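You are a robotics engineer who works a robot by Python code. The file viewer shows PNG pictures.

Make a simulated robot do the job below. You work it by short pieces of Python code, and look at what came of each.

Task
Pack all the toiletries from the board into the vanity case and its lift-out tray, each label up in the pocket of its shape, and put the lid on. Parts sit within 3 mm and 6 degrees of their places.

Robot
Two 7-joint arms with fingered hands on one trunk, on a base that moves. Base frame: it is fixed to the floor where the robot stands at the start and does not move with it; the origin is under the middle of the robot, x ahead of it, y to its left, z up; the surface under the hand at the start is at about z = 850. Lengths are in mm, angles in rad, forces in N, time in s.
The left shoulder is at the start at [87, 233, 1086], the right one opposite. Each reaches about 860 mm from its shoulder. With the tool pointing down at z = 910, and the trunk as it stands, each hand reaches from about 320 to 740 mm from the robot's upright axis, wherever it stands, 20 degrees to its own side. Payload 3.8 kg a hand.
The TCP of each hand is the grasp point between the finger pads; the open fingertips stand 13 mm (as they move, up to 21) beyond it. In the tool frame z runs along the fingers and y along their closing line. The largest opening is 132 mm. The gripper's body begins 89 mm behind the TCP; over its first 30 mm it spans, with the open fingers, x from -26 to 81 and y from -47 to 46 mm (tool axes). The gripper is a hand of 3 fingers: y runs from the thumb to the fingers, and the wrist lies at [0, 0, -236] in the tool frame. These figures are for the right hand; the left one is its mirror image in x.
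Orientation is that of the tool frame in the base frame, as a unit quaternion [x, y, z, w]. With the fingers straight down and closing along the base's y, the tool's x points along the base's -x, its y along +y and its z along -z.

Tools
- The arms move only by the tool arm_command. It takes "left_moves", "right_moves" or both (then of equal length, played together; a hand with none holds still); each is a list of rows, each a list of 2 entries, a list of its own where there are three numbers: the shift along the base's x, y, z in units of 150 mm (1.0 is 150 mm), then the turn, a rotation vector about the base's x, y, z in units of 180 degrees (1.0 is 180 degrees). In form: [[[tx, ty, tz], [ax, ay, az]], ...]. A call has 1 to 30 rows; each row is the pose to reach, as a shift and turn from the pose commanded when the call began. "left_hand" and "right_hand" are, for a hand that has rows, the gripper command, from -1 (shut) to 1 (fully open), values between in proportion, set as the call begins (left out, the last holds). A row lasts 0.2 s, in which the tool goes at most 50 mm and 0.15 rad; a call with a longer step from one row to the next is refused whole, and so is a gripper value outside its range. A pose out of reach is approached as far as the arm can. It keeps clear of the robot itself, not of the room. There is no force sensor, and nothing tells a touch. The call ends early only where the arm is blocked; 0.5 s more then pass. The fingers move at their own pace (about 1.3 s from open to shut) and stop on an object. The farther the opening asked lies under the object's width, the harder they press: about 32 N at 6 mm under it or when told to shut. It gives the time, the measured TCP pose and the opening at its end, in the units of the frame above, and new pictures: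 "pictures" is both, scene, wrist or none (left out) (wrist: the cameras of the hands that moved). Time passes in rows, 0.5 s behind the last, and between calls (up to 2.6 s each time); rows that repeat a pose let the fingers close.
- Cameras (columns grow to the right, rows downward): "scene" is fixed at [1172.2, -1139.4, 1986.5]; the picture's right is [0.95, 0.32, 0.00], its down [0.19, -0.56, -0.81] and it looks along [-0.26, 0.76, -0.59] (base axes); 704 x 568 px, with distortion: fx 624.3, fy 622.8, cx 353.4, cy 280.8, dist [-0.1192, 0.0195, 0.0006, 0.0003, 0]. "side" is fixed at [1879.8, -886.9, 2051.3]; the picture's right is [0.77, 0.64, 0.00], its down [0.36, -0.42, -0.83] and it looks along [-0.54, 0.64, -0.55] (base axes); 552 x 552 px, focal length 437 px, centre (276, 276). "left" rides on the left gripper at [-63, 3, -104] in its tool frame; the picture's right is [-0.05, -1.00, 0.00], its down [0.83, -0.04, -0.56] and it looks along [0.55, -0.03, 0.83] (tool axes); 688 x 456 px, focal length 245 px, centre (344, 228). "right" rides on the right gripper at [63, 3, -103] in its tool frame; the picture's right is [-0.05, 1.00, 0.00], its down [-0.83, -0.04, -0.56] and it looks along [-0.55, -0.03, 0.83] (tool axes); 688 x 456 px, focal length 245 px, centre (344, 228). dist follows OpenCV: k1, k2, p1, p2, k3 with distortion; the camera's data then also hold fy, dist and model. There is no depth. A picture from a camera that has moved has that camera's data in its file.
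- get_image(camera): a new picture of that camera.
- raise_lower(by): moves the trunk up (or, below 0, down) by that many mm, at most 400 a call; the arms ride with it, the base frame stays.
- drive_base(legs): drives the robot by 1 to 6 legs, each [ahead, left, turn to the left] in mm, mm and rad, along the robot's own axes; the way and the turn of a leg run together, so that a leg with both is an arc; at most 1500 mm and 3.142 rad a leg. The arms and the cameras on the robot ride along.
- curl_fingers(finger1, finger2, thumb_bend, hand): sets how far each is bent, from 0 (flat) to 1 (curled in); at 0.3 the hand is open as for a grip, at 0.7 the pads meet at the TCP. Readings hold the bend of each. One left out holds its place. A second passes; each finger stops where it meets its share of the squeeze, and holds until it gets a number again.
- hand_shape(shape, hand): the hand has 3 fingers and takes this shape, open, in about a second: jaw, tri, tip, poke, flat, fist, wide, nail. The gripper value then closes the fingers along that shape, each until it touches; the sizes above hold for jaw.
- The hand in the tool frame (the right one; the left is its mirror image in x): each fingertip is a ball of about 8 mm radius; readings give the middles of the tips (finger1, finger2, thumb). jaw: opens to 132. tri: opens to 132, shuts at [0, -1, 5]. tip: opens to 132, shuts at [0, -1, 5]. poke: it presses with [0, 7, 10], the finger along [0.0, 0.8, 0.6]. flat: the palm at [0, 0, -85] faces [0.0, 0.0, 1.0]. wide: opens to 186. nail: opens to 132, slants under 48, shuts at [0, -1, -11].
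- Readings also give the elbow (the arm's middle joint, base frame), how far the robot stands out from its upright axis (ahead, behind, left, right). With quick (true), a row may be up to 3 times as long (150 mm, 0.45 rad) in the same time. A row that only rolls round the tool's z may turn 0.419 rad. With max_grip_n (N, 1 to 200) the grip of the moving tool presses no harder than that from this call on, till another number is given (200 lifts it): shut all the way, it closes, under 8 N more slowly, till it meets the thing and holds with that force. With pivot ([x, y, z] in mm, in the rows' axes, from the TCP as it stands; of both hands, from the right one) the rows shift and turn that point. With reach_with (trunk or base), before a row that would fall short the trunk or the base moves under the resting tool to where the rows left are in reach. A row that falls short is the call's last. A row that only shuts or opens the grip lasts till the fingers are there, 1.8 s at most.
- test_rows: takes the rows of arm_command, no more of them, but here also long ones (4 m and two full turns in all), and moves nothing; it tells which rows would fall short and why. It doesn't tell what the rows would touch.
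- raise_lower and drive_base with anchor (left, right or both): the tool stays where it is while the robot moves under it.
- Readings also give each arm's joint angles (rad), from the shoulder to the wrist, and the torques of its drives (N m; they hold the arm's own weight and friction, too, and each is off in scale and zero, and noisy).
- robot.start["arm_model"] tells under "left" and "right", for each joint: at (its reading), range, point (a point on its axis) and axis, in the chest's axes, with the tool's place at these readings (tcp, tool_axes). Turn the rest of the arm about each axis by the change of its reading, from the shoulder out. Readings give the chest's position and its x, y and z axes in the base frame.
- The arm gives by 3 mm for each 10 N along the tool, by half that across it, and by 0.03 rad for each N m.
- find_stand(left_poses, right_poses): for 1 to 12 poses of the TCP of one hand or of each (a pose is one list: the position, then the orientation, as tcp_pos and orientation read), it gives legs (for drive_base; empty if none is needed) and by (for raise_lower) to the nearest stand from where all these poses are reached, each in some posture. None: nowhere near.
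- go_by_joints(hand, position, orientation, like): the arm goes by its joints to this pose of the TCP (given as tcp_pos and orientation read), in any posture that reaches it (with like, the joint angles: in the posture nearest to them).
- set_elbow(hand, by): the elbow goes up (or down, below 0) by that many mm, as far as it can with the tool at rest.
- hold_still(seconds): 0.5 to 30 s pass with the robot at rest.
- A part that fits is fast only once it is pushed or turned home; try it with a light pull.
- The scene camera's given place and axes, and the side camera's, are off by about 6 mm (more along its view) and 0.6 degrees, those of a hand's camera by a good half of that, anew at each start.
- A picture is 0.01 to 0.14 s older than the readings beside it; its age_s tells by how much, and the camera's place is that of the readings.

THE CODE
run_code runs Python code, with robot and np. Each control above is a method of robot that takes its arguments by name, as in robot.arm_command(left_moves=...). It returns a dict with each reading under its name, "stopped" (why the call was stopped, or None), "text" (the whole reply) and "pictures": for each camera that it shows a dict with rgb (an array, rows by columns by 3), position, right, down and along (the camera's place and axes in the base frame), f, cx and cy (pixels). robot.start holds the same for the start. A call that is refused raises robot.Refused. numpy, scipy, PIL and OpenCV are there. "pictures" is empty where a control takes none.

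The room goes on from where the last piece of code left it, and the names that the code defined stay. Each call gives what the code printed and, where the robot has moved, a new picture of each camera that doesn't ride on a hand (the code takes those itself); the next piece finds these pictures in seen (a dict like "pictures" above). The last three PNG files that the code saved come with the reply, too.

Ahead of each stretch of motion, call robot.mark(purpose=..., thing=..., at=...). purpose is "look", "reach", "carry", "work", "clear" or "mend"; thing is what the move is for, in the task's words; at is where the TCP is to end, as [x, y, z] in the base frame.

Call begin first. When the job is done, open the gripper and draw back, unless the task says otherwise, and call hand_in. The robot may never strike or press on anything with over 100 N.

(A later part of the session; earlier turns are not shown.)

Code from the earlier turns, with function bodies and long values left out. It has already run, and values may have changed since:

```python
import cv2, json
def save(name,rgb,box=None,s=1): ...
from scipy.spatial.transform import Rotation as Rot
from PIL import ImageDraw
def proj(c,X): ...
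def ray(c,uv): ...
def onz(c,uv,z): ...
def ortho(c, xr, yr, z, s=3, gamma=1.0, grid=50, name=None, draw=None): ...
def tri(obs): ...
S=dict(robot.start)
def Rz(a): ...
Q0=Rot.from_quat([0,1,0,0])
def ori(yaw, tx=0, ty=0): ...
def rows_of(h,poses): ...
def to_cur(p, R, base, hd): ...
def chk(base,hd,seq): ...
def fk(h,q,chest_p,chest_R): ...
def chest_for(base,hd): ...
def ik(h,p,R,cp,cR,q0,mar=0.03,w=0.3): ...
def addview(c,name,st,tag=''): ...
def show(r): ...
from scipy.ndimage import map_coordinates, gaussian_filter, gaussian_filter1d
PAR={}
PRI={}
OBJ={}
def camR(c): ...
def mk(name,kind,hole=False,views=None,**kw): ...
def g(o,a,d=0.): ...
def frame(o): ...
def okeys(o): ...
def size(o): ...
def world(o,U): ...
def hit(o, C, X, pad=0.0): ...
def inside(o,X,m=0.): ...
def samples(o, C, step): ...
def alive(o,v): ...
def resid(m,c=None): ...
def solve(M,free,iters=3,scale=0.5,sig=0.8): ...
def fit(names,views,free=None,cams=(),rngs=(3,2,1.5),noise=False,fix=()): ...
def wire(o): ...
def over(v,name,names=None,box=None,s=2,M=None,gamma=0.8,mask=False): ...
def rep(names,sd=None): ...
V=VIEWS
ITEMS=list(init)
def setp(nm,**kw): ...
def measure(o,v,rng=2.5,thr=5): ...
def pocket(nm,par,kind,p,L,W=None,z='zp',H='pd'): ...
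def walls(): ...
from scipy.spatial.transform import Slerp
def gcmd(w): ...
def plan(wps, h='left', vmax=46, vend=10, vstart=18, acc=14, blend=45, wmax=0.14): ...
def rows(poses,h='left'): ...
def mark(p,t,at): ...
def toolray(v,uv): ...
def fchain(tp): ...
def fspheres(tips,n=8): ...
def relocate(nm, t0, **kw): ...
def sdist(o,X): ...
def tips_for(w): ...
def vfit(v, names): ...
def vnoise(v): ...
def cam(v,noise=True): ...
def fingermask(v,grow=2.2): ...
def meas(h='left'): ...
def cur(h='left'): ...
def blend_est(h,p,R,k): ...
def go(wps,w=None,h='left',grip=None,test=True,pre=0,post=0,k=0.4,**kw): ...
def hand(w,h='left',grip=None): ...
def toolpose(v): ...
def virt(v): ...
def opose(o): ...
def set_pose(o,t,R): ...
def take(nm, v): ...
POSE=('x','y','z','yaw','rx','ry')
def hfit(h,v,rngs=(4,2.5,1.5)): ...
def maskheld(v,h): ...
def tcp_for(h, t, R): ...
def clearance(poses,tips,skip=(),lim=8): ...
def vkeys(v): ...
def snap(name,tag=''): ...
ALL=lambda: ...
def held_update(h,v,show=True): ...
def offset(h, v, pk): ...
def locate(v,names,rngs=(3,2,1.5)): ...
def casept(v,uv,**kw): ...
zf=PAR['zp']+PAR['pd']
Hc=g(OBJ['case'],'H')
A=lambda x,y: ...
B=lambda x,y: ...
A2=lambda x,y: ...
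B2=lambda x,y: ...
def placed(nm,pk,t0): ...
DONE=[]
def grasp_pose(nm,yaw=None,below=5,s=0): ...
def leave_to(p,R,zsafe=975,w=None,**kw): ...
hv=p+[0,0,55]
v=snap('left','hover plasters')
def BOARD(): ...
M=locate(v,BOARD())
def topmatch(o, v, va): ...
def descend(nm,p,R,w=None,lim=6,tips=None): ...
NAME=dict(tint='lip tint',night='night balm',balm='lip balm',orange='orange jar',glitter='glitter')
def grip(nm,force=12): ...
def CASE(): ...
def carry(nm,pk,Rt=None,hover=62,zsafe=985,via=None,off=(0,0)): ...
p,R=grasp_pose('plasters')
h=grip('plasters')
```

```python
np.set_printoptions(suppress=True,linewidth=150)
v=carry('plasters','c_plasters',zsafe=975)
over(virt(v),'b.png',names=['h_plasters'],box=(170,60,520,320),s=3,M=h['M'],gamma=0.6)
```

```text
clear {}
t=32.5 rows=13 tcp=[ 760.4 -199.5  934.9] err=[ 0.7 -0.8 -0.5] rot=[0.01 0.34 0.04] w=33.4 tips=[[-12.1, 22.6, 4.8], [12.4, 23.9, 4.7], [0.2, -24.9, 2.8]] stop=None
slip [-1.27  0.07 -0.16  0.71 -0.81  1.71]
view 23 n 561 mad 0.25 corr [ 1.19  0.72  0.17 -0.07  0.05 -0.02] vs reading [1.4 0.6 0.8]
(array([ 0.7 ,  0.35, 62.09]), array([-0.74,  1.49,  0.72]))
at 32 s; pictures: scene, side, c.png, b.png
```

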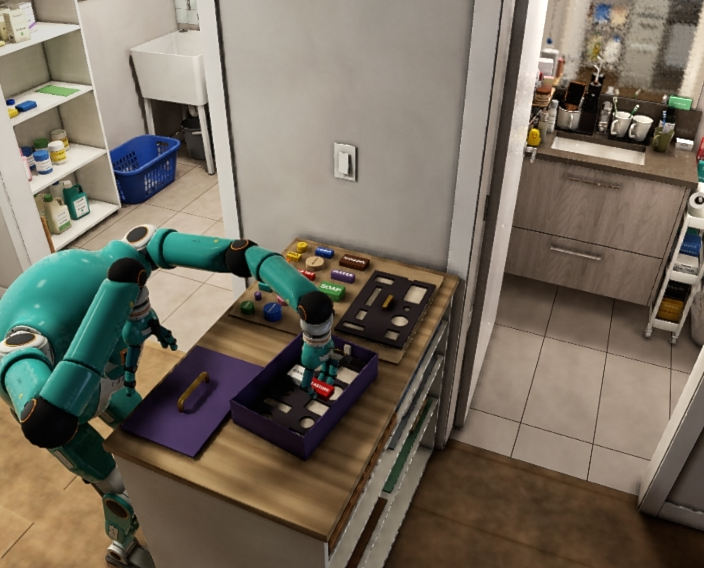

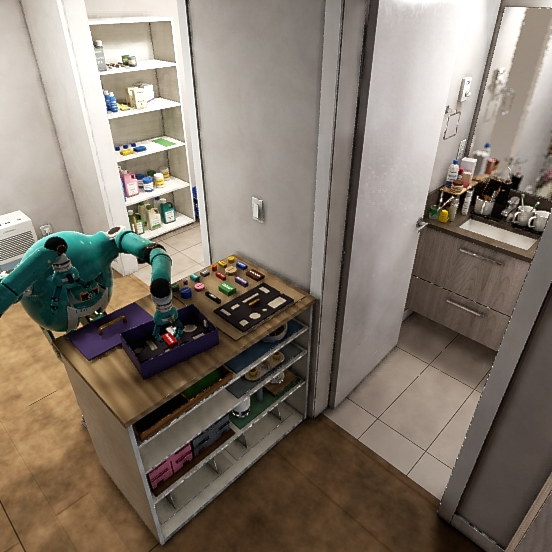

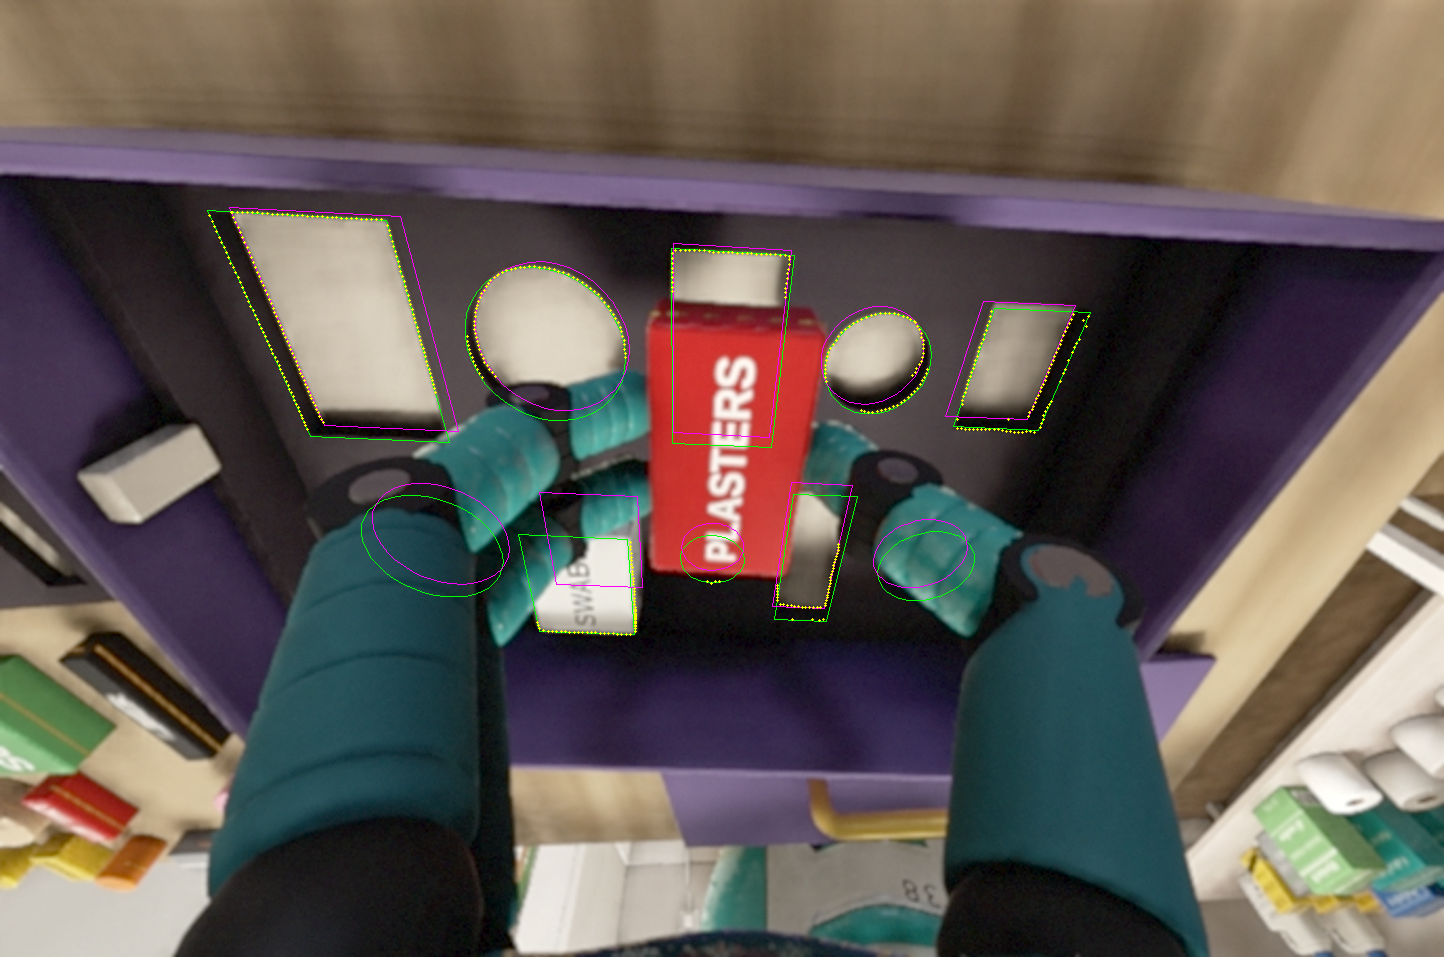

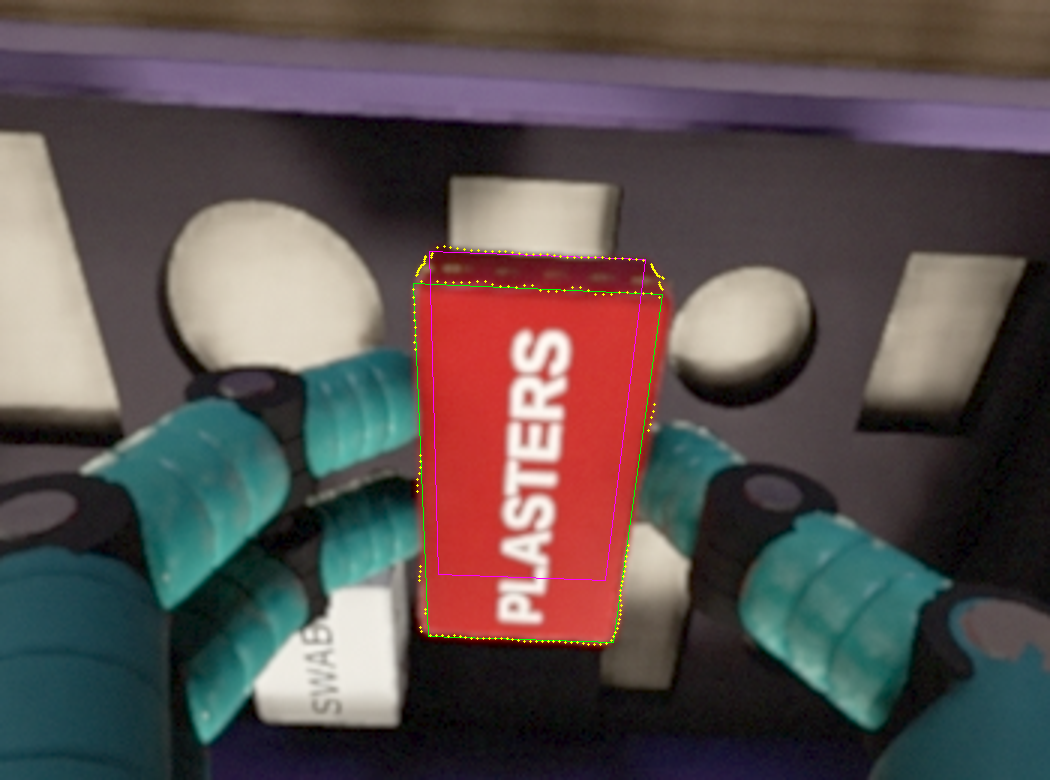

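```python
PAR['r.box']=2.0; PAR['r.cyl']=0.8; PRI['r.box']=(2,1); PRI['r.cyl']=(0.8,0.7)
def rkey(o):
    nm=o['name'].split('@')[0]; nm=nm[2:] if nm[:2] in('h_','p_') else nm
    return 'r.'+o['kind'] if nm in ITEMS else None
def world(o,U):
    R,t=frame(o); U=np.asarray(U); X=U[...,:3]*size(o)
    if U.shape[-1]==6 and rkey(o): X=X+PAR[rkey(o)]*U[...,3:]
    return X@R.T+t
def okeys(o):
    ks=set(o['k'].values())
    if rkey(o): ks.add(rkey(o))
    if o.get('parent'):
        p=OBJ[o['parent']]; ks|={p['k'][a] for a in('x','y','z','yaw','rx','ry') if a in p['k']}
    return ks
def rounding(o,U,T,K,C):
    R,t=frame(o); c=(C-t)@R; X=U*size(o); d=X-c; d/=np.linalg.norm(d,axis=1,keepdims=True)
    vert=np.abs(T[:,2])>0.5
    if o['kind']=='cyl': cd=np.c_[U[:,0],U[:,1],np.where(U[:,2]>0.5,1.,-1.)]
    else:
        cd=np.c_[np.where(np.abs(U[:,0])>0.999,np.sign(U[:,0]),0),np.where(np.abs(U[:,1])>0.999,np.sign(U[:,1]),0),np.where(vert,0,np.where(U[:,2]>0.5,1.,-1.))]
    n=np.cross(T,d); n/=np.linalg.norm(n,axis=1,keepdims=True)+1e-9; n*=np.sign((n*cd).sum(1)+1e-9)[:,None]
    O=np.where((K==1)[:,None],cd/np.sqrt(2),n)-cd
    if o['kind']=='cyl': O[vert]=0
    return np.c_[U,O]
def prep(v):
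    if '_im2' not in v:
        y=cv2.cvtColor(v['rgb'].astype(np.float32)/255,cv2.COLOR_RGB2YCrCb)*255
        v['_im2']=np.stack([gaussian_filter(y[...,i],s) for i,s in enumerate((0.5,0.7,0.7))],-1)
    if '_m' not in v: v['_m']=fingermask(v)
    if '_im' not in v: v['_im']=np.stack([gaussian_filter(255*(v['rgb'][...,i]/255.)**0.8,0.5) for i in range(3)],-1)
def measure(o,v,rng=2.5,thr=5):
    c=cam(v); C=c['position']; R,t=frame(o)
    dep=(t-C)@c['along']
    if dep<30: return None
    step=max(1.0,2.0*dep/c['f'])
    U,T,K=samples(o,C,step)
    if len(U)==0: return None
    item=rkey(o) is not None
    if item:
        if o['kind']=='box':
            s=size(o); hor=np.abs(T[:,2])<0.5; al=np.abs((U*s*np.abs(T)).sum(1)); keep=~hor|(al<(s*np.abs(T)).sum(1)-3.0)
            keep&=hor|(np.arange(len(U))%3==0); U,T,K=U[keep],T[keep],K[keep]
        U=rounding(o,U,T,K,C)
    X=world(o,U); uv=proj(c,X); tv=proj(c,X+0.1*T@R.T)-uv
    tv/=np.linalg.norm(tv,axis=1,keepdims=True)+1e-12; n=np.c_[-tv[:,1],tv[:,0]]
    ctr=proj(c,world(o,np.c_[0*U[:,:2],U[:,2]])); n*=np.sign(((uv-ctr)*n).sum(1)+1e-9)[:,None]
    h,w=v['rgb'].shape[:2]; ok=(uv[:,0]>4)&(uv[:,0]<w-4)&(uv[:,1]>4)&(uv[:,1]<h-4)
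    if ok.sum()<4: return None
    prep(v); ii=np.clip(uv,0,[w-1,h-1]).astype(int); ok&=v['_m'][ii[:,1],ii[:,0]]==0
    for p in OBJ.values():
        if p is o or p['hole'] or p.get('ghost') or not alive(p,v) or p['name'] in o.get('ignore',()): continue
        ok&=~hit(p,C,X,pad=0.8*step)
    if 'filt' in o: ok&=o['filt'](U,K,v)
    if ok.sum()<4: return None
    U,uv,n,tv,K=U[ok],uv[ok],n[ok],tv[ok],K[ok]
    ss=np.arange(-rng-2.5,rng+2.51,0.25); prof=0; im=v['_im2'] if item else v['_im']
    for a in(-1.2,0,1.2):
        pts=uv[:,None]+ss[None,:,None]*n[:,None]+a*tv[:,None]-0.5
        prof=prof+np.stack([map_coordinates(im[...,i],[pts[...,1],pts[...,0]],order=1,mode='nearest') for i in range(3)],-1)/3
    G=gaussian_filter1d(prof,2.4,axis=1,order=1,mode='nearest')*4; wk=np.array([1,0.6,0.8,0.6])
    if o['hole']:
        L=G@np.array([0.3,0.59,0.11]); G=np.where((K==2)[:,None],np.maximum(L,0),np.maximum(-L,0))*1.7; wk=np.array([1,0,1.2,0])
    elif item:
        L=G[...,0]; Cg=np.hypot(G[...,1],G[...,2])
        if o.get('white'):
            inn=np.roll(prof,7,1); L=L*np.where((L<0)&(np.hypot(inn[...,1]-127.5,inn[...,2]-127.5)<32)&(inn[...,0]>150),0.1,1)
        G=np.sqrt(3*L**2+14*Cg**2); wk=np.array([1,0.3,0,0.6])
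    else:
        L=G@np.array([0.3,0.59,0.11]); G=np.sqrt(3*L**2+0.6*((G-L[...,None])**2).sum(-1))
    pk=(G[:,1:-1]>=G[:,:-2])&(G[:,1:-1]>G[:,2:])&(np.abs(ss[1:-1])<=rng)
    sc=np.where(pk,G[:,1:-1]**0.7*np.exp(-0.5*(ss[1:-1]/(0.9*rng))**2),0); j=sc.argmax(1)+1; I=np.arange(len(j))
    a,b,cc=G[I,j-1],G[I,j],G[I,j+1]; off=ss[j]+0.25*0.5*(a-cc)/np.minimum(a-2*b+cc,-1e-9)
    good=(sc.max(1)>0)&(b>np.where(K==2,2,thr))
    wt=np.clip(b/np.where(K==2,10,25),0.25,1)*wk[K.astype(int)]*(1 if v['name'] in('left','right') else 0.7)
    if good.sum()<3: return None
    return dict(o=o,v=v,U=U[good],n=n[good],uv=(uv+off[:,None]*n)[good],w=wt[good],K=K[good])
# all the things on the board lie square to it
PAR['byaw']=-4.2
for k in OBJ:
    nm=k.split('@')[0]
    if nm in ITEMS and OBJ[k]['t0']<0 and 'yaw' in OBJ[k]['k']: OBJ[k]['k']['yaw']='byaw'
setp('tint',y=291.5,W=18); setp('shadows',y=411.5,W=52); setp('plasters',W=36); setp('buffer',W=24); setp('pins',W=22)
def STATIC(): return [k for k in OBJ if not k.startswith(('h_','w','p_')) and k not in('tray',) and not(k.split('@')[0] in ITEMS and OBJ[k]['t0']>=0)]
GV=[V[i] for i in (0,2,3,4,5,6,8,11,14,16,18,19,20,21,23)]
def gfit(rngs=(2.5,2,1.5),extra=()):
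    names=STATIC(); fr=[k for nm in names for k in OBJ[nm]['k'].values()]+['r.box','r.cyl']+list(extra)
    M,sd=fit(names,GV,free=fr,cams=['scene','right','left'],rngs=rngs,noise=True); walls()
    print({k:round(float(v),2) for k,v in PAR.items() if 'left.c' in k or k in('zb','zt','r.box','r.cyl')}); return M,sd
M,sd=gfit((3,2.5,2,1.5)); rep(STATIC())
over(V[21],'a.png',names=[],s=2.1,M=M,gamma=0.7); over(V[8],'b.png',names=[],box=(0,0,688,300),s=2.2,M=M,gamma=0.7)
```

```text
{'left.c0': 0.25, 'left.c1': -3.09, 'left.c2': 2.96, 'left.c3': -0.39, 'left.c4': 0.12, 'left.c5': 0.06, 'zb': 856.01, 'zt': 849.25, 'r.box': 1.59, 'r.cyl': 1.47}
lenses    x=527.4 y=427.1 z=856.0 yaw=-4.0 L=56.8 W=28.0 H=19.8
powder    x=521.9 y=356.1 z=856.0 L=58.0 H=22.0 W=58.0
tint      x=517.3 y=290.5 z=856.0 yaw=-4.0 L=61.4 W=18.9 H=20.7
rouge     x=507.5 y=160.4 z=856.0 L=46.4 H=18.9 W=46.4
night     x=502.5 y=83.5 z=856.0 L=51.1 H=32.3 W=51.1
balm      x=447.2 y=430.4 z=856.0 L=33.9 H=23.5 W=33.9
pins      x=441.0 y=374.9 z=856.0 yaw=-4.0 L=39.9 W=19.8 H=18.9
orange    x=439.3 y=319.0 z=856.0 L=25.3 H=30.4 W=25.3
brows     x=434.5 y=259.5 z=856.0 yaw=-4.0 L=34.9 W=36.0 H=18.4
floss     x=430.5 y=197.9 z=856.0 yaw=-4.0 L=43.1 W=29.6 H=24.1
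glitter   x=426.4 y=143.5 z=856.0 L=19.9 H=22.5 W=19.9
mints     x=422.3 y=83.7 z=856.0 L=39.8 H=22.2 W=39.8
liner     x=617.2 y=146.3 z=856.0 yaw=-4.0 L=97.1 W=17.3 H=18.3
soap      x=623.4 y=232.0 z=856.0 yaw=-4.0 L=74.1 W=49.8 H=27.7
buffer    x=630.1 y=319.9 z=856.0 yaw=-4.0 L=73.8 W=22.7 H=24.3
shadows   x=636.1 y=408.7 z=856.0 yaw=-4.0 L=84.7 W=49.3 H=17.0
case      x=717.1 y=-173.2 z=849.3 yaw=-12.6 L=209.1 W=319.8 H=78.5
c_powder  x=-46.6 y=106.1 z=5.1 L=60.0 H=8.4 W=60.0
c_swabs   x=-46.6 y=36.9 z=5.1 L=58.5 H=8.4 W=44.3
c_orange  x=-46.6 y=-17.7 z=5.1 L=28.9 H=8.4 W=28.9
c_buffer  x=-46.6 y=-62.6 z=5.1 L=76.2 H=8.4 W=26.2
c_mints   x=-46.6 y=-114.7 z=5.1 L=42.9 H=8.4 W=42.9
c_soap    x=47.2 y=111.9 z=5.1 L=76.0 H=8.4 W=52.4
c_night   x=47.2 y=43.2 z=5.1 L=53.9 H=8.4 W=53.9
c_plasters x=47.2 y=-18.9 z=5.1 L=68.4 H=8.4 W=38.2
c_balm    x=47.2 y=-71.6 z=5.1 L=36.2 H=8.4 W=36.2
c_floss   x=47.2 y=-121.9 z=5.1 L=46.6 H=8.4 W=32.7
swabs@11  x=513.0 y=232.6 z=856.0 yaw=-4.0 L=56.3 W=42.3 H=30.0
plasters@22 x=612.0 y=67.8 z=856.0 yaw=-4.0 L=65.6 W=35.6 H=19.4
at 32 s; pictures: a.png, b.png
```

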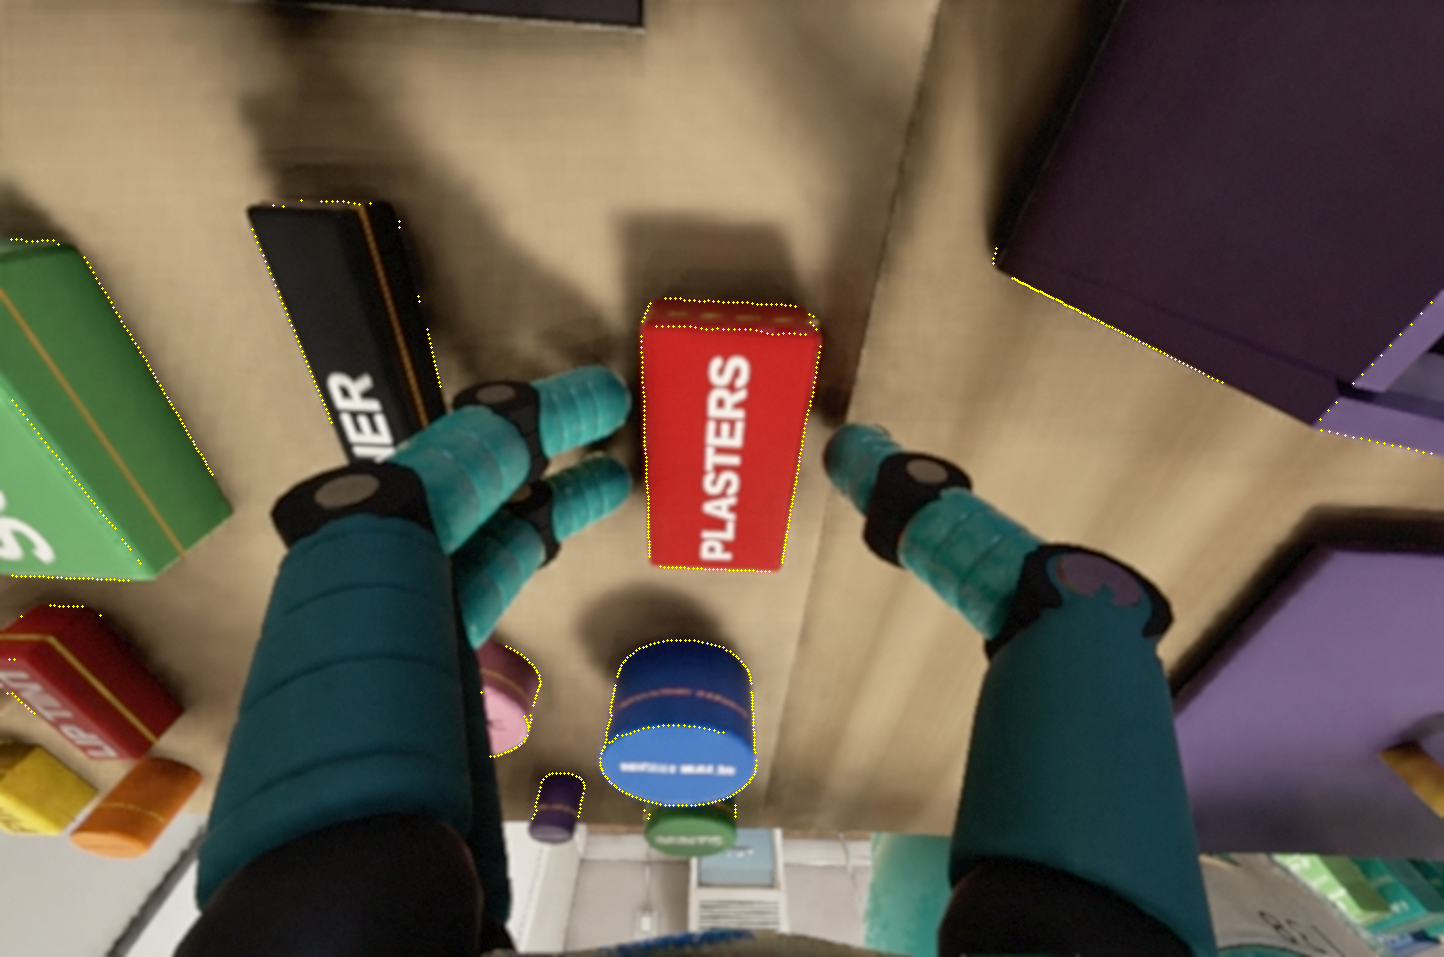

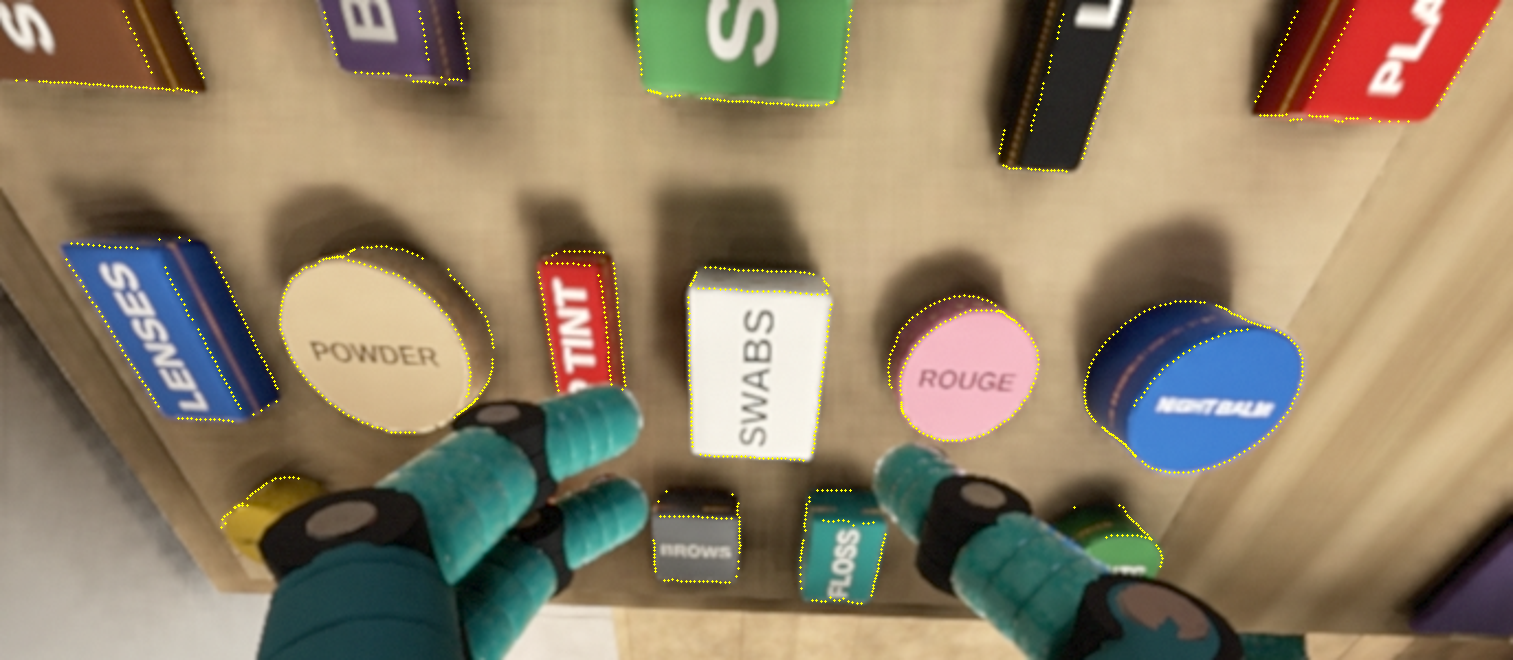

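```python
PRI['left.c0']=(-1.6,0.25); PRI['zt']=(850,0.6); PRI['zb']=(856,0.6)
setp('pins',x=443.5,L=44,W=22)
M,sd=gfit((2,1.5))
def hp(v):
    if '_hp' not in v:
        L=v['rgb'].astype(float)@[0.3,0.59,0.11]; v['_hp']=gaussian_filter(L,0.8)-gaussian_filter(L,3.5)
    return v['_hp']
def toppatch(h,v,U):
    uv=proj(cam(virt(v)),world(h,U))-0.5; return map_coordinates(hp(v),[uv[:,1],uv[:,0]],order=1,mode='nearest')
def set_template(h,v):
    s=size(h); a=np.arange(-s[0]+3,s[0]-3,0.5)/s[0]; b=np.arange(-s[1]+3,s[1]-3,0.5)/s[1]; A_,B_=np.meshgrid(a,b,indexing='ij'); U=np.c_[A_.ravel(),B_.ravel(),np.ones(A_.size)]
    if h['kind']=='cyl': U=U[np.hypot(U[:,0],U[:,1])<1-3/s[0]]
    h['TU']=U; h['TT']=toppatch(h,v,U)
def register(h,v,search=3.):
    from scipy.optimize import minimize
    x0=np.array([g(h,a) for a in('x','y','yaw')]); T=h['TT']-h['TT'].mean(); T/=np.linalg.norm(T)
    def f(d):
        setp(h['name'],x=x0[0]+d[0],y=x0[1]+d[1],yaw=x0[2]+d[2]); p=toppatch(h,v,h['TU']); p=p-p.mean(); return -p@T/(np.linalg.norm(p)+1e-9)
    st=min(([a,b,c] for a in np.arange(-search,search+.1,1) for b in np.arange(-search,search+.1,1) for c in(-6,-3,0,3,6)),key=f)
    r=minimize(f,st,method='Nelder-Mead',options=dict(xatol=0.01,fatol=1e-5,initial_simplex=np.array(st)+np.vstack([np.zeros(3),np.eye(3)*0.5]))); f(r.x)
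    return r.x,-r.fun
def take(nm,vpre,v,src=None):
    o=OBJ[src or nm]; ks=[o['k']['x'],o['k']['y']]; old=[PAR[k] for k in ks]
    for k in ks: PRI[k]=(PAR[k],0.6)
    M,sd=fit([o['name']],[vpre],free=ks,rngs=(3,2,1.5)); t,R=opose(o)
    for k,x in zip(ks,old): PAR[k]=x; PRI.pop(k)
    o['t1']=v['id']-1; pt,Rt=toolpose(vpre); Hh=Rt*Q0.inv()
    kw=dict(L=o['k']['L'],H=o['k']['H'])
    if o['kind']=='box': kw['W']=o['k']['W']
    h=mk('h_'+nm,o['kind'],x=0,y=0,z=0,yaw=0,rx=0,ry=0,**kw); h['t0']=10000+vpre['id']; h['t1']=20000; h['white']=o.get('white')
    for k in OBJ:
        if k.startswith('h_') and k!='h_'+nm: OBJ[k]['t1']=min(OBJ[k]['t1'],h['t0']-1)
    set_pose(h,Hh.inv().apply(t-pt),Hh.inv()*R)
    if o['kind']=='cyl': setp(h['name'],yaw=0)
    set_template(h,vpre); d,n=register(h,v,4); set_template(h,v); maskheld(v,h)
    print('moved by closing',d.round(2),'ncc',round(n,3),'in hand',np.round([g(h,a) for a in POSE],2)); return h
def held_update(h,v,show=True):
    x0=[g(h,a) for a in POSE]; d,n=register(h,v); maskheld(v,h); h['ncc']=n; h['d']=d
    h['M']=[m for m in [measure(h,virt(v),2.5)] if m]
    r=np.concatenate([resid(m) for m in h['M']]) if h['M'] else np.zeros(1)
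    print('slip',d.round(2),'ncc',round(n,3),'edge mad',np.median(np.abs(r)).round(2),len(r)); return d
def grip(nm,force=12):
    vpre=V[-1]; mark('reach',NAME.get(nm,nm),cur()[0]); hand(0,grip=force)
    v=snap('left','grip '+nm); h=take(nm,vpre,v); over(virt(v),'b.png',names=[h['name']],box=(170,60,520,320),s=3,gamma=0.7)
    return h
h=take('plasters',V[21],V[22],src='plasters@22'); v=V[23]; held_update(h,v); locate(v,CASE()); print(offset(h,v,'c_plasters'))
over(virt(v),'b.png',names=['h_plasters'],box=(220,100,470,300),s=4.5,M=h['M'],gamma=0.6)
```

```text
{'left.c0': -1.57, 'left.c1': -2.85, 'left.c2': 2.72, 'left.c3': -0.4, 'left.c4': 0.14, 'left.c5': 0.03, 'zb': 856.3, 'zt': 849.74, 'r.box': 1.6, 'r.cyl': 1.48}
moved by closing [-0.23 -1.57 -0.13] ncc 0.995 in hand [ -0.45  -1.44 -19.78  -0.33  -0.21   0.2 ]
slip [-0.02  0.31  0.03] ncc 0.98 edge mad 0.47 158
view 23 n 556 mad 0.16 corr [-0.05  0.64 -0.36 -0.06  0.08 -0.  ] vs reading [0.1 0.5 0.3]
(array([ 0.51,  0.35, 60.75]), array([-0.1 ,  0.21, -0.48]))
at 32 s; pictures: b.png
```

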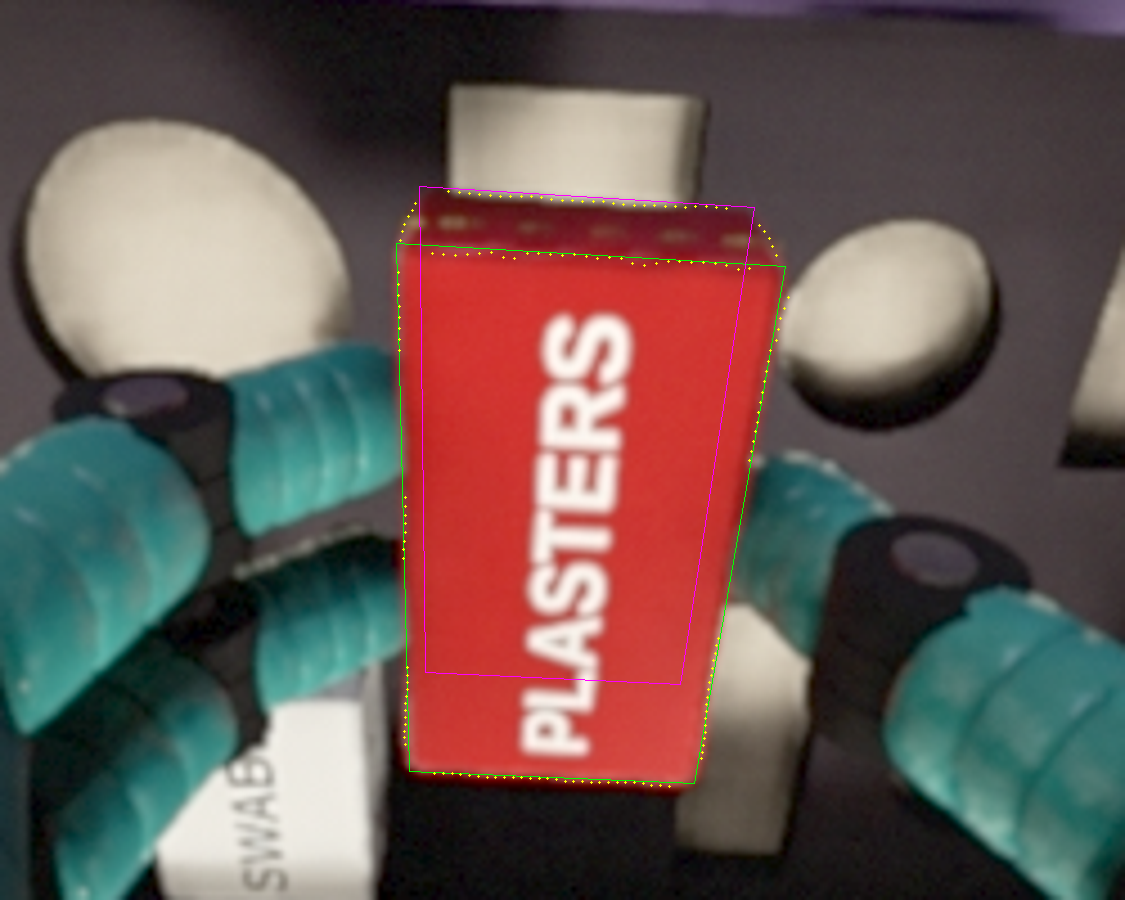

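```python
def pocket_goal(nm,pk,z,Rl=None,off=(0,0)):
    h=OBJ['h_'+nm]; tp,Rp=opose(OBJ[pk])
    Rg=Rp if Rl is None else Rp*Rl
    if h['kind']=='cyl':   # keep the hand's yaw
        Hh=cur()[1]*Q0.inv(); yw=(Rg.inv()*Hh*opose(h)[1]).as_matrix(); Rg=Rg*Rz(np.degrees(np.arctan2(yw[1,0],yw[0,0])))
    return tcp_for(h,tp+Rp.apply([off[0],off[1],z]),Rg)
def look(nm,pk,tag,name='c.png'):
    h=OBJ['h_'+nm]; v=snap('left',tag+' '+nm); held_update(h,v); M=locate(v,CASE()); o=offset(h,v,pk); print('offset',*o)
    im=over(v,None,names=CASE(),box=(60,30,630,340),s=2.5,gamma=0.6,M=M); d=ImageDraw.Draw(im)
    for Wp in wire(h): d.line([tuple(p) for p in (proj(cam(virt(v)),Wp)-[60,30])*2.5],fill=(0,255,255))
    im.save(name)
    return o
def seat_z(nm,pk):
    h=OBJ['h_'+nm]; low=-max(t[2] for t in S['left_fingertips'])-8-g(h,'z')   # ball's underside over the thing's bottom
    return max(0.7,g(OBJ[pk],'H')+0.7-low)
def lower(nm,pk,z,slow=False,**kw):
    p,R=pocket_goal(nm,pk,z,**kw); print('clear',clearance([(p,R)],S['left_fingertips'],lim=6))
    mark('carry',NAME.get(nm,nm),p)
    if slow: go([(p,R)],vmax=6,vend=4,vstart=6)
    else: go([(p,R)],vmax=25,vend=6)
def ok_grip(h): return h['ncc']>0.9 and np.abs(h['d'][:2]).max()<1.0
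def insert(nm,pk):
    h=OBJ['h_'+nm]; z=seat_z(nm,pk); p,R=pocket_goal(nm,pk,z); p1,_=pocket_goal(nm,pk,g(OBJ[pk],'H')+1.5)
    print('seat z',round(z,1),'clear',clearance([(p,R)],S['left_fingertips'],lim=6))
    mark('carry',NAME.get(nm,nm),p)
    go(([(p1,R,1)] if cur()[0][2]>p1[2]+0.5 else [])+[(p,R)],vmax=5,vend=4,vstart=6)
    o=look(nm,pk,'in'); return ok_grip(h) and o[0][2]<z+1.5
lower('plasters','c_plasters',12.5); o=look('plasters','c_plasters','low','a.png')
assert ok_grip(h) and np.abs(o[0][:2]).max()<2
print(insert('plasters','c_plasters'))
```

```text
clear {}
t=33.6 rows=4 tcp=[ 759.9 -202.1  887.7] err=[ 0.  -2.9  0.8] rot=[ 0.13 -0.25 -0.12] w=33.4 tips=[[-12.1, 22.6, 4.8], [12.4, 23.9, 4.7], [0.2, -24.9, 2.8]] stop=None
slip [ 0.  0. -0.] ncc 0.982 edge mad 1.06 128
view 24 n 621 mad 0.2 corr [-0.09  0.87  0.68 -0.04  0.02 -0.  ] vs reading [-0.3  1.2 -0.8]
offset [ 0.19 -1.64 12.49] [ 0.19 -0.19 -0.03]
seat z 2.1 clear {}
t=34.4 rows=3 tcp=[ 760.4 -198.9  878.2] err=[0.5 0.3 1.7] rot=[ 0.05  0.1  -0.  ] w=33.7 tips=[[-12.1, 22.6, 4.8], [12.4, 23.9, 4.7], [0.2, -24.9, 2.8]] stop=None
slip [-0.03 -0.14  0.06] ncc 0.975 edge mad 1.01 121
view 25 n 599 mad 0.22 corr [-0.43 -0.66  0.63  0.07  0.07 -0.01] vs reading [-0.6 -0.5  0.6]
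offset [-0.04 -0.37  4.41] [-0.05  0.1   0.09]
False
at 34 s; pictures: scene, side, a.png, c.png
```

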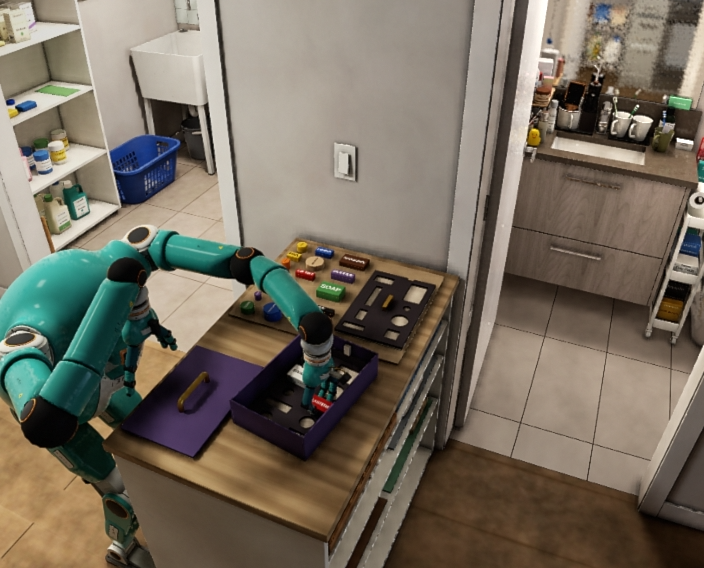

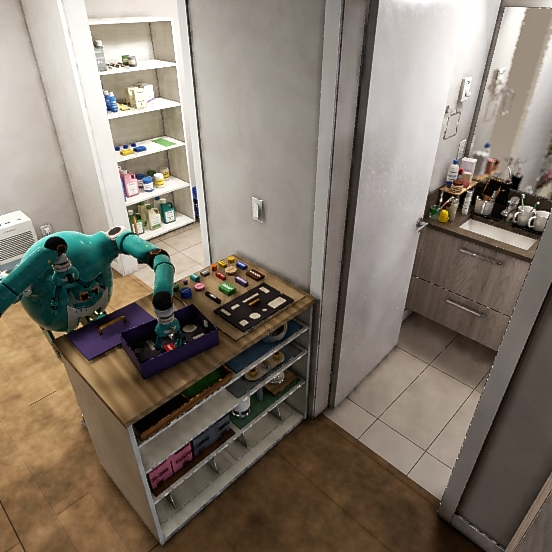

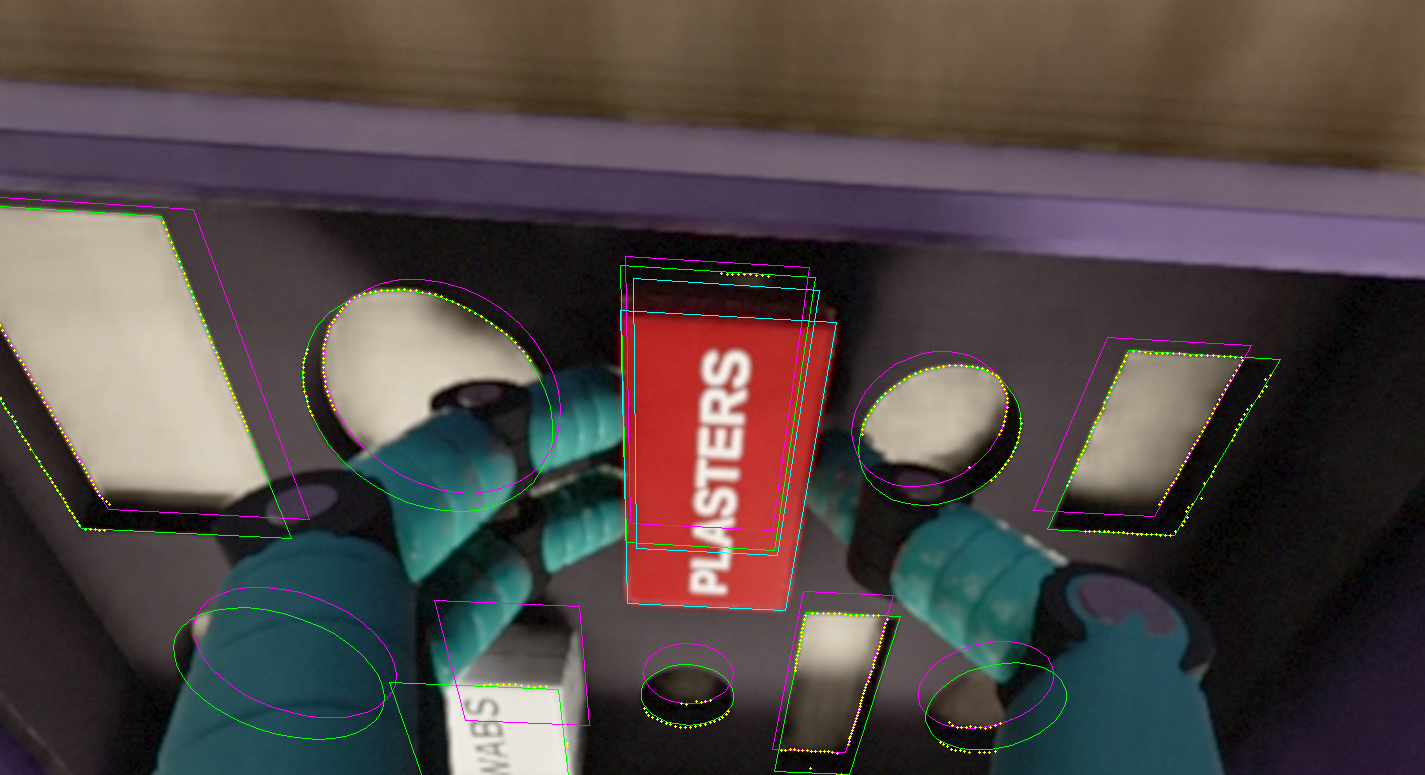

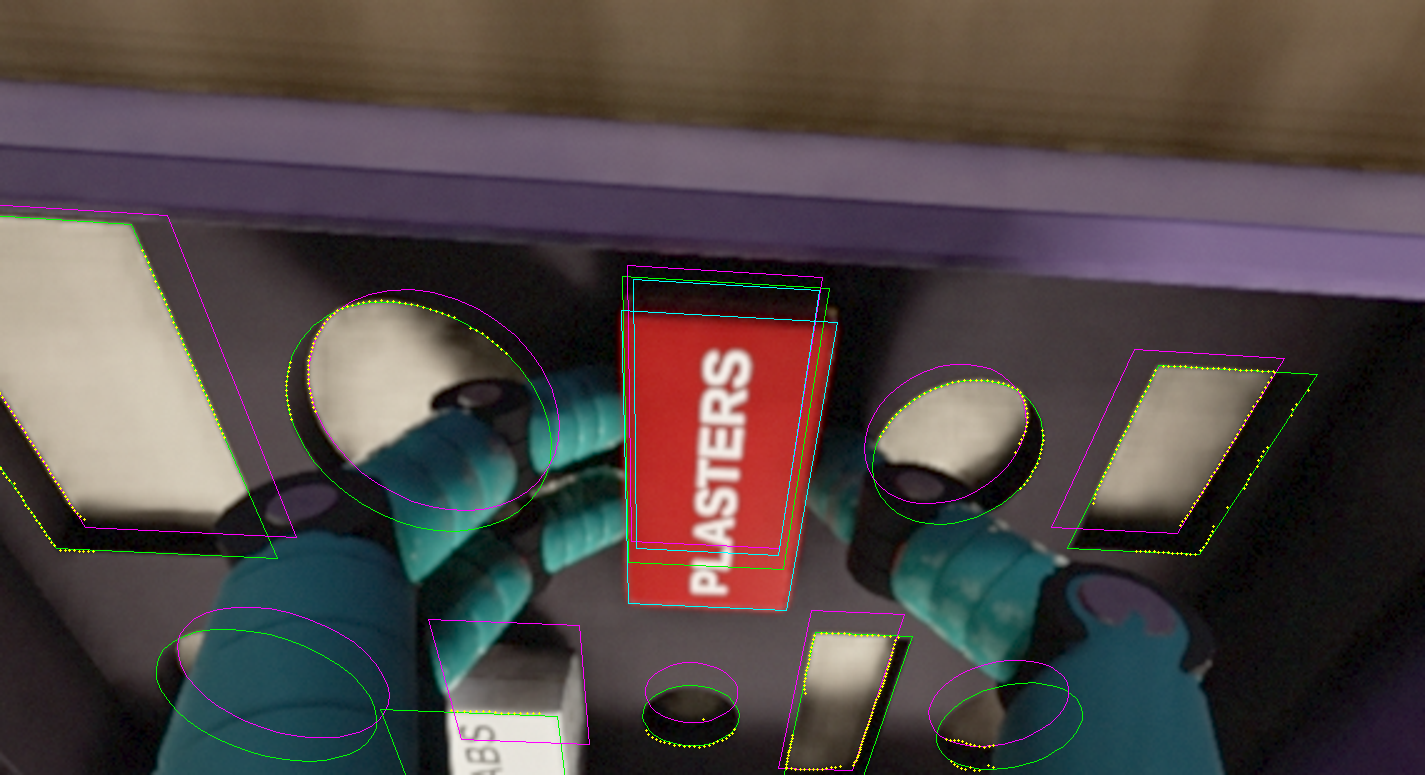

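```python
def verify(nm,v,name='c.png'):
    n=OBJ['p_'+nm]; kw={a:n['k'][a] for a in('L','W','H') if a in n['k'] and not(a=='W' and n['kind']=='cyl')}
    t=mk('p_'+nm+'@chk',n['kind'],x=g(n,'x'),y=g(n,'y'),z=g(n,'z'),yaw=g(n,'yaw'),rx=0,ry=0,**kw); t.update(parent=n['parent'],white=n.get('white'),nobot=True,zlo=0.5,ignore=[n['name']],ghost=True)
    x0=np.array([g(t,a) for a in POSE])
    for a,val,s in zip(POSE,x0,(1.5,1.5,3,2,4,4)): PRI[t['k'][a]]=(val,s)
    M,sd=fit([t['name']],[v],free=[t['k'][a] for a in POSE if not(a=='yaw' and n['kind']=='cyl')],rngs=(5,3,2,1.5))
    d=np.array([g(t,a) for a in POSE])-x0; top=(world(t,[0,0,1.])-world(n,[0,0,1.])); top=opose(OBJ[n['parent']])[1].inv().apply(top)
    print('seated?',nm,'top off',top.round(1),'yaw/tilt',d[3:].round(1),'edges',sum(len(m['U']) for m in M))
    if name: over(v,name,names=[n['name']],box=(170,60,520,320),s=3,M=M,gamma=0.6)
    del OBJ[t['name']]; return top,d[3:]
def release(nm,pk,w):
    mark('clear',NAME.get(nm,nm),cur()[0])
    if w: hand(w)
    placed(nm,pk,len(V)); v=snap('left','rel '+nm); locate(v,[k for k in CASE() if k!='p_'+nm]); return verify(nm,v)
release('plasters','c_plasters',45)
```

```text
t=35.7 tcp=[760.5, -200.5, 878.9] w=44.3 tips=[[-12.8, 29.5, 5.0], [12.3, 27.7, 5.5], [0.3, -30.0, 4.0]] bend=[0.58, 0.58, 0.56] stop=None
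view 26 n 602 mad 0.2 corr [-0.33  0.12  0.72  0.01 -0.05  0.02] vs reading [-0.1  0.9 -0.2]
seated? plasters top off [ 0.6 -0.4  0.9] yaw/tilt [ 0.3 -0.1 -0.6] edges 170
at 36 s; pictures: scene, side, c.png
```

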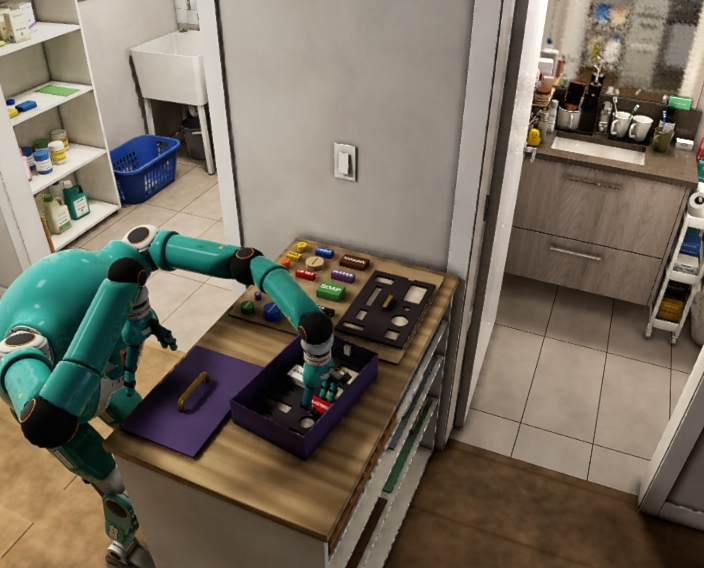

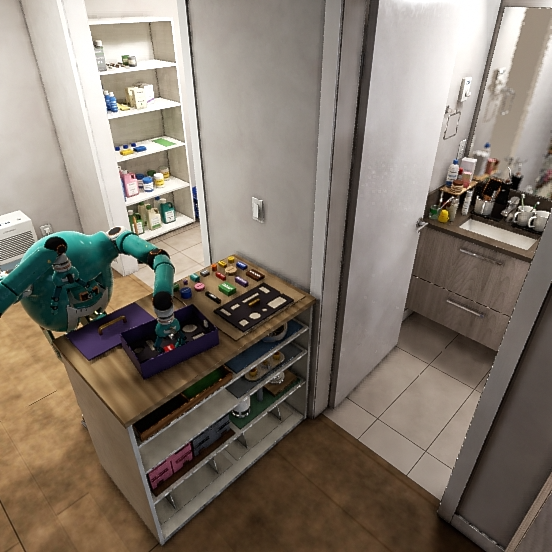

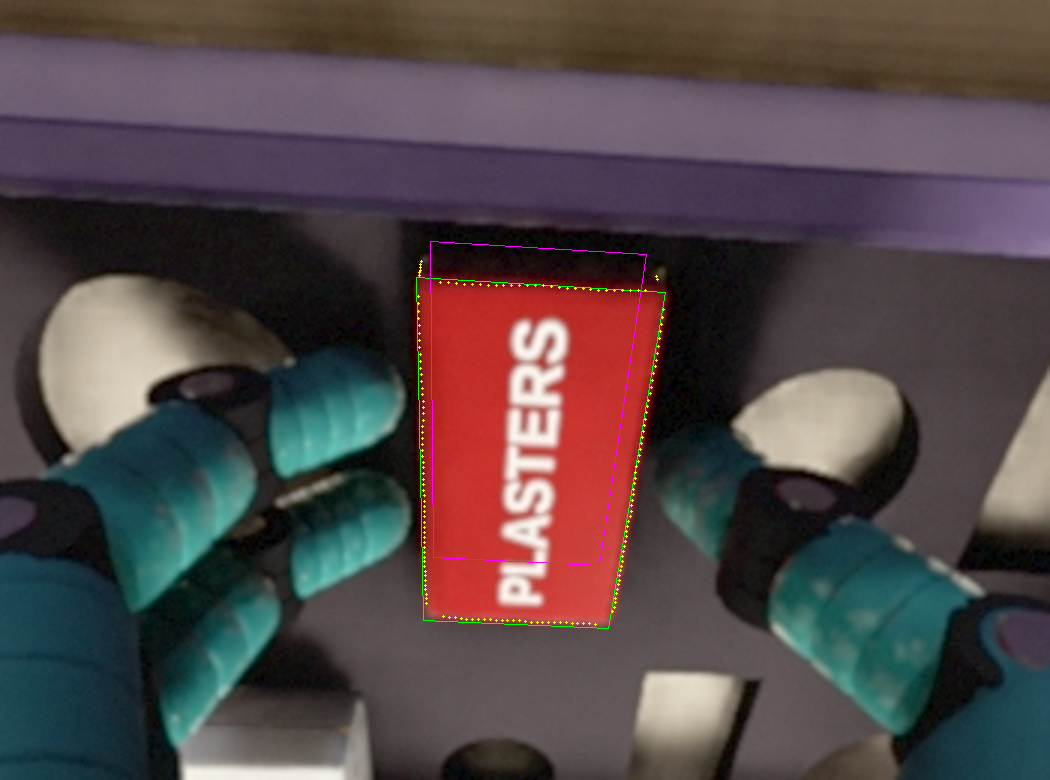

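```python
def dense(ps,h='left'):
    ps=[cur(h)]+list(ps); out=[]
    for (a,Ra),(b,Rb) in zip(ps[:-1],ps[1:]):
        n=max(1,int(np.linalg.norm(b-a)/6)); sl=Slerp([0,1],Rot.concatenate([Ra,Rb]))
        out+=[(a+(b-a)*u,sl(u)) for u in np.linspace(0,1,n+1)[1:]]
    return out
def held_clear(ps,h,lim=12):
    Wp=wire(h); pts=np.vstack([w[:-1]*(1-u)+w[1:]*u for w in Wp for u in((0,.25,.5,.75) if h['kind']=='box' else (0,))]); res={}
    for p,R in ps:
        X=(R*Q0.inv()).apply(pts)+p
        for o in OBJ.values():
            if o['hole'] or o.get('ghost') or o['t1']<1e8 or o['name'].startswith('h_'): continue
            res[o['name']]=min(res.get(o['name'],1e9),sdist(o,X).min())
    return {k:round(float(d),1) for k,d in res.items() if d<lim}
def approach(nm,yaw=None,zsafe=965,up=50,s=0,below=5,w=None,refit=True):
    p,R=grasp_pose(nm,yaw,below,s); hv=p+[0,0,up]
    mark('reach',NAME.get(nm,nm),hv); leave_to(hv,R,zsafe=zsafe,w=w)
    v=snap('left','hover '+nm); locate(v,BOARD()); GV.append(v); o=OBJ[nm]
    tm=topmatch(o,v,V[8] if g(o,'x')<560 and g(o,'x')>480 else V[2] if g(o,'x')<560 else V[4]); print('match',round(tm,2))
    if refit:
        ks=[k for a,k in o['k'].items() if k not in('zb','byaw')]; M,sd=fit([nm],GV,free=ks,rngs=(3,2,1.5)); rep([nm]); M=locate(v,BOARD())
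    over(v,'c.png',names=BOARD(),s=2.1,M=M,gamma=0.7)
def carry(nm,pk,Rl=None,hover=16,zsafe=980,via=None,off=(0,0),yaw=None,blend=40):
    h=OBJ['h_'+nm]; tp,Rp=opose(OBJ[pk]); Rg=Rp if Rl is None else Rp*Rl
    if yaw is not None: Rg=Rg*Rz(yaw)*Rz(g(h,'yaw'))
    p,R=tcp_for(h,tp+Rp.apply([off[0],off[1],hover]),Rg); p0,R0=cur()
    wps=[((p0[0],p0[1],zsafe),R0,60)]+(via or [])+[((p[0],p[1],max(zsafe+5,p[2]+20)),R,blend),(p,R)]
    ps=dense(plan(wps))[2:]; c1=clearance(ps,S['left_fingertips'],lim=8); c2=held_clear(ps,h); print('clear',c1,'held',c2)
    assert min(list(c1.values())+list(c2.values())+[9])>2.5
    mark('carry',NAME.get(nm,nm),p); go(wps,vend=7)
    return look(nm,pk,'over')
approach('buffer')
p,R=grasp_pose('buffer'); descend('buffer',p,R,w=36); h=grip('buffer')
o=carry('buffer','c_buffer')
```

```text
clear {}
t=39.7 rows=18 tcp=[629.2 318.2 928. ] err=[-0.7 -3.6 -2.2] rot=[-0.34  0.01 -0.09] w=44.6 tips=[[-11.8, 30.7, 4.9], [11.8, 29.6, 5.5], [0.7, -31.0, 4.3]] stop=None
view 27 n 1130 mad 0.3 corr [-0.74 -0.73  0.55  0.08  0.04 -0.02] vs reading [ 0.7  1.4 -0.7]
match 0.99
buffer    x=629.7 y=322.3 z=856.3 yaw=-3.9 L=73.9 W=24.0 H=23.2
view 27 n 1156 mad 0.29 corr [-0.66 -0.74  0.54  0.08  0.05 -0.04] vs reading [ 0.8  1.4 -0.7]
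clear {'buffer': 5.7}
t=41.0 rows=4 tcp=[630.2 324.8 879.1] err=[0.5 2.5 0. ] rot=[0.13 0.34 0.25] w=35.6 tips=[[-12.4, 25.6, 5.0], [11.9, 25.0, 5.1], [-0.3, -27.1, 4.4]] stop=None
view 28 n 964 mad 0.36 corr [ 0.52 -0.35  0.93  0.06  0.09 -0.12] vs reading [-0.6 -0.   0. ]
pre-check shift [-0.3 -0.2 -0.3] edges 184 match 1.0
t=42.3 tcp=[630.2, 324.8, 879.4] w=20.6 tips=[[-11.5, 18.4, 4.8], [12.5, 15.4, 5.3], [-0.6, -20.6, 2.7]] bend=[0.65, 0.65, 0.63] stop=None
moved by closing [-0.29  0.87  1.43] ncc 0.994 in hand [ -0.16  -1.87 -22.81   1.29  -0.18  -0.27]
clear {} held {}
t=46.5 rows=19 tcp=[ 660.4 -221.7  893.9] err=[ 1.5 -1.   0.5] rot=[-0.09 -0.01  0.21] w=20.6 tips=[[-11.5, 18.4, 4.8], [12.5, 15.4, 5.3], [-0.6, -20.6, 2.7]] stop=None
slip [0.37 0.03 0.06] ncc 0.997 edge mad 0.47 138
view 30 n 352 mad 0.37 corr [-0.61  1.59 -0.04  0.03 -0.25 -0.05] vs reading [-0.2  1.2  0.6]
offset [ 1.67  0.43 17.03] [-0.1  -0.22  0.16]
at 46 s; pictures: scene, side, a.png, b.png, c.png
```

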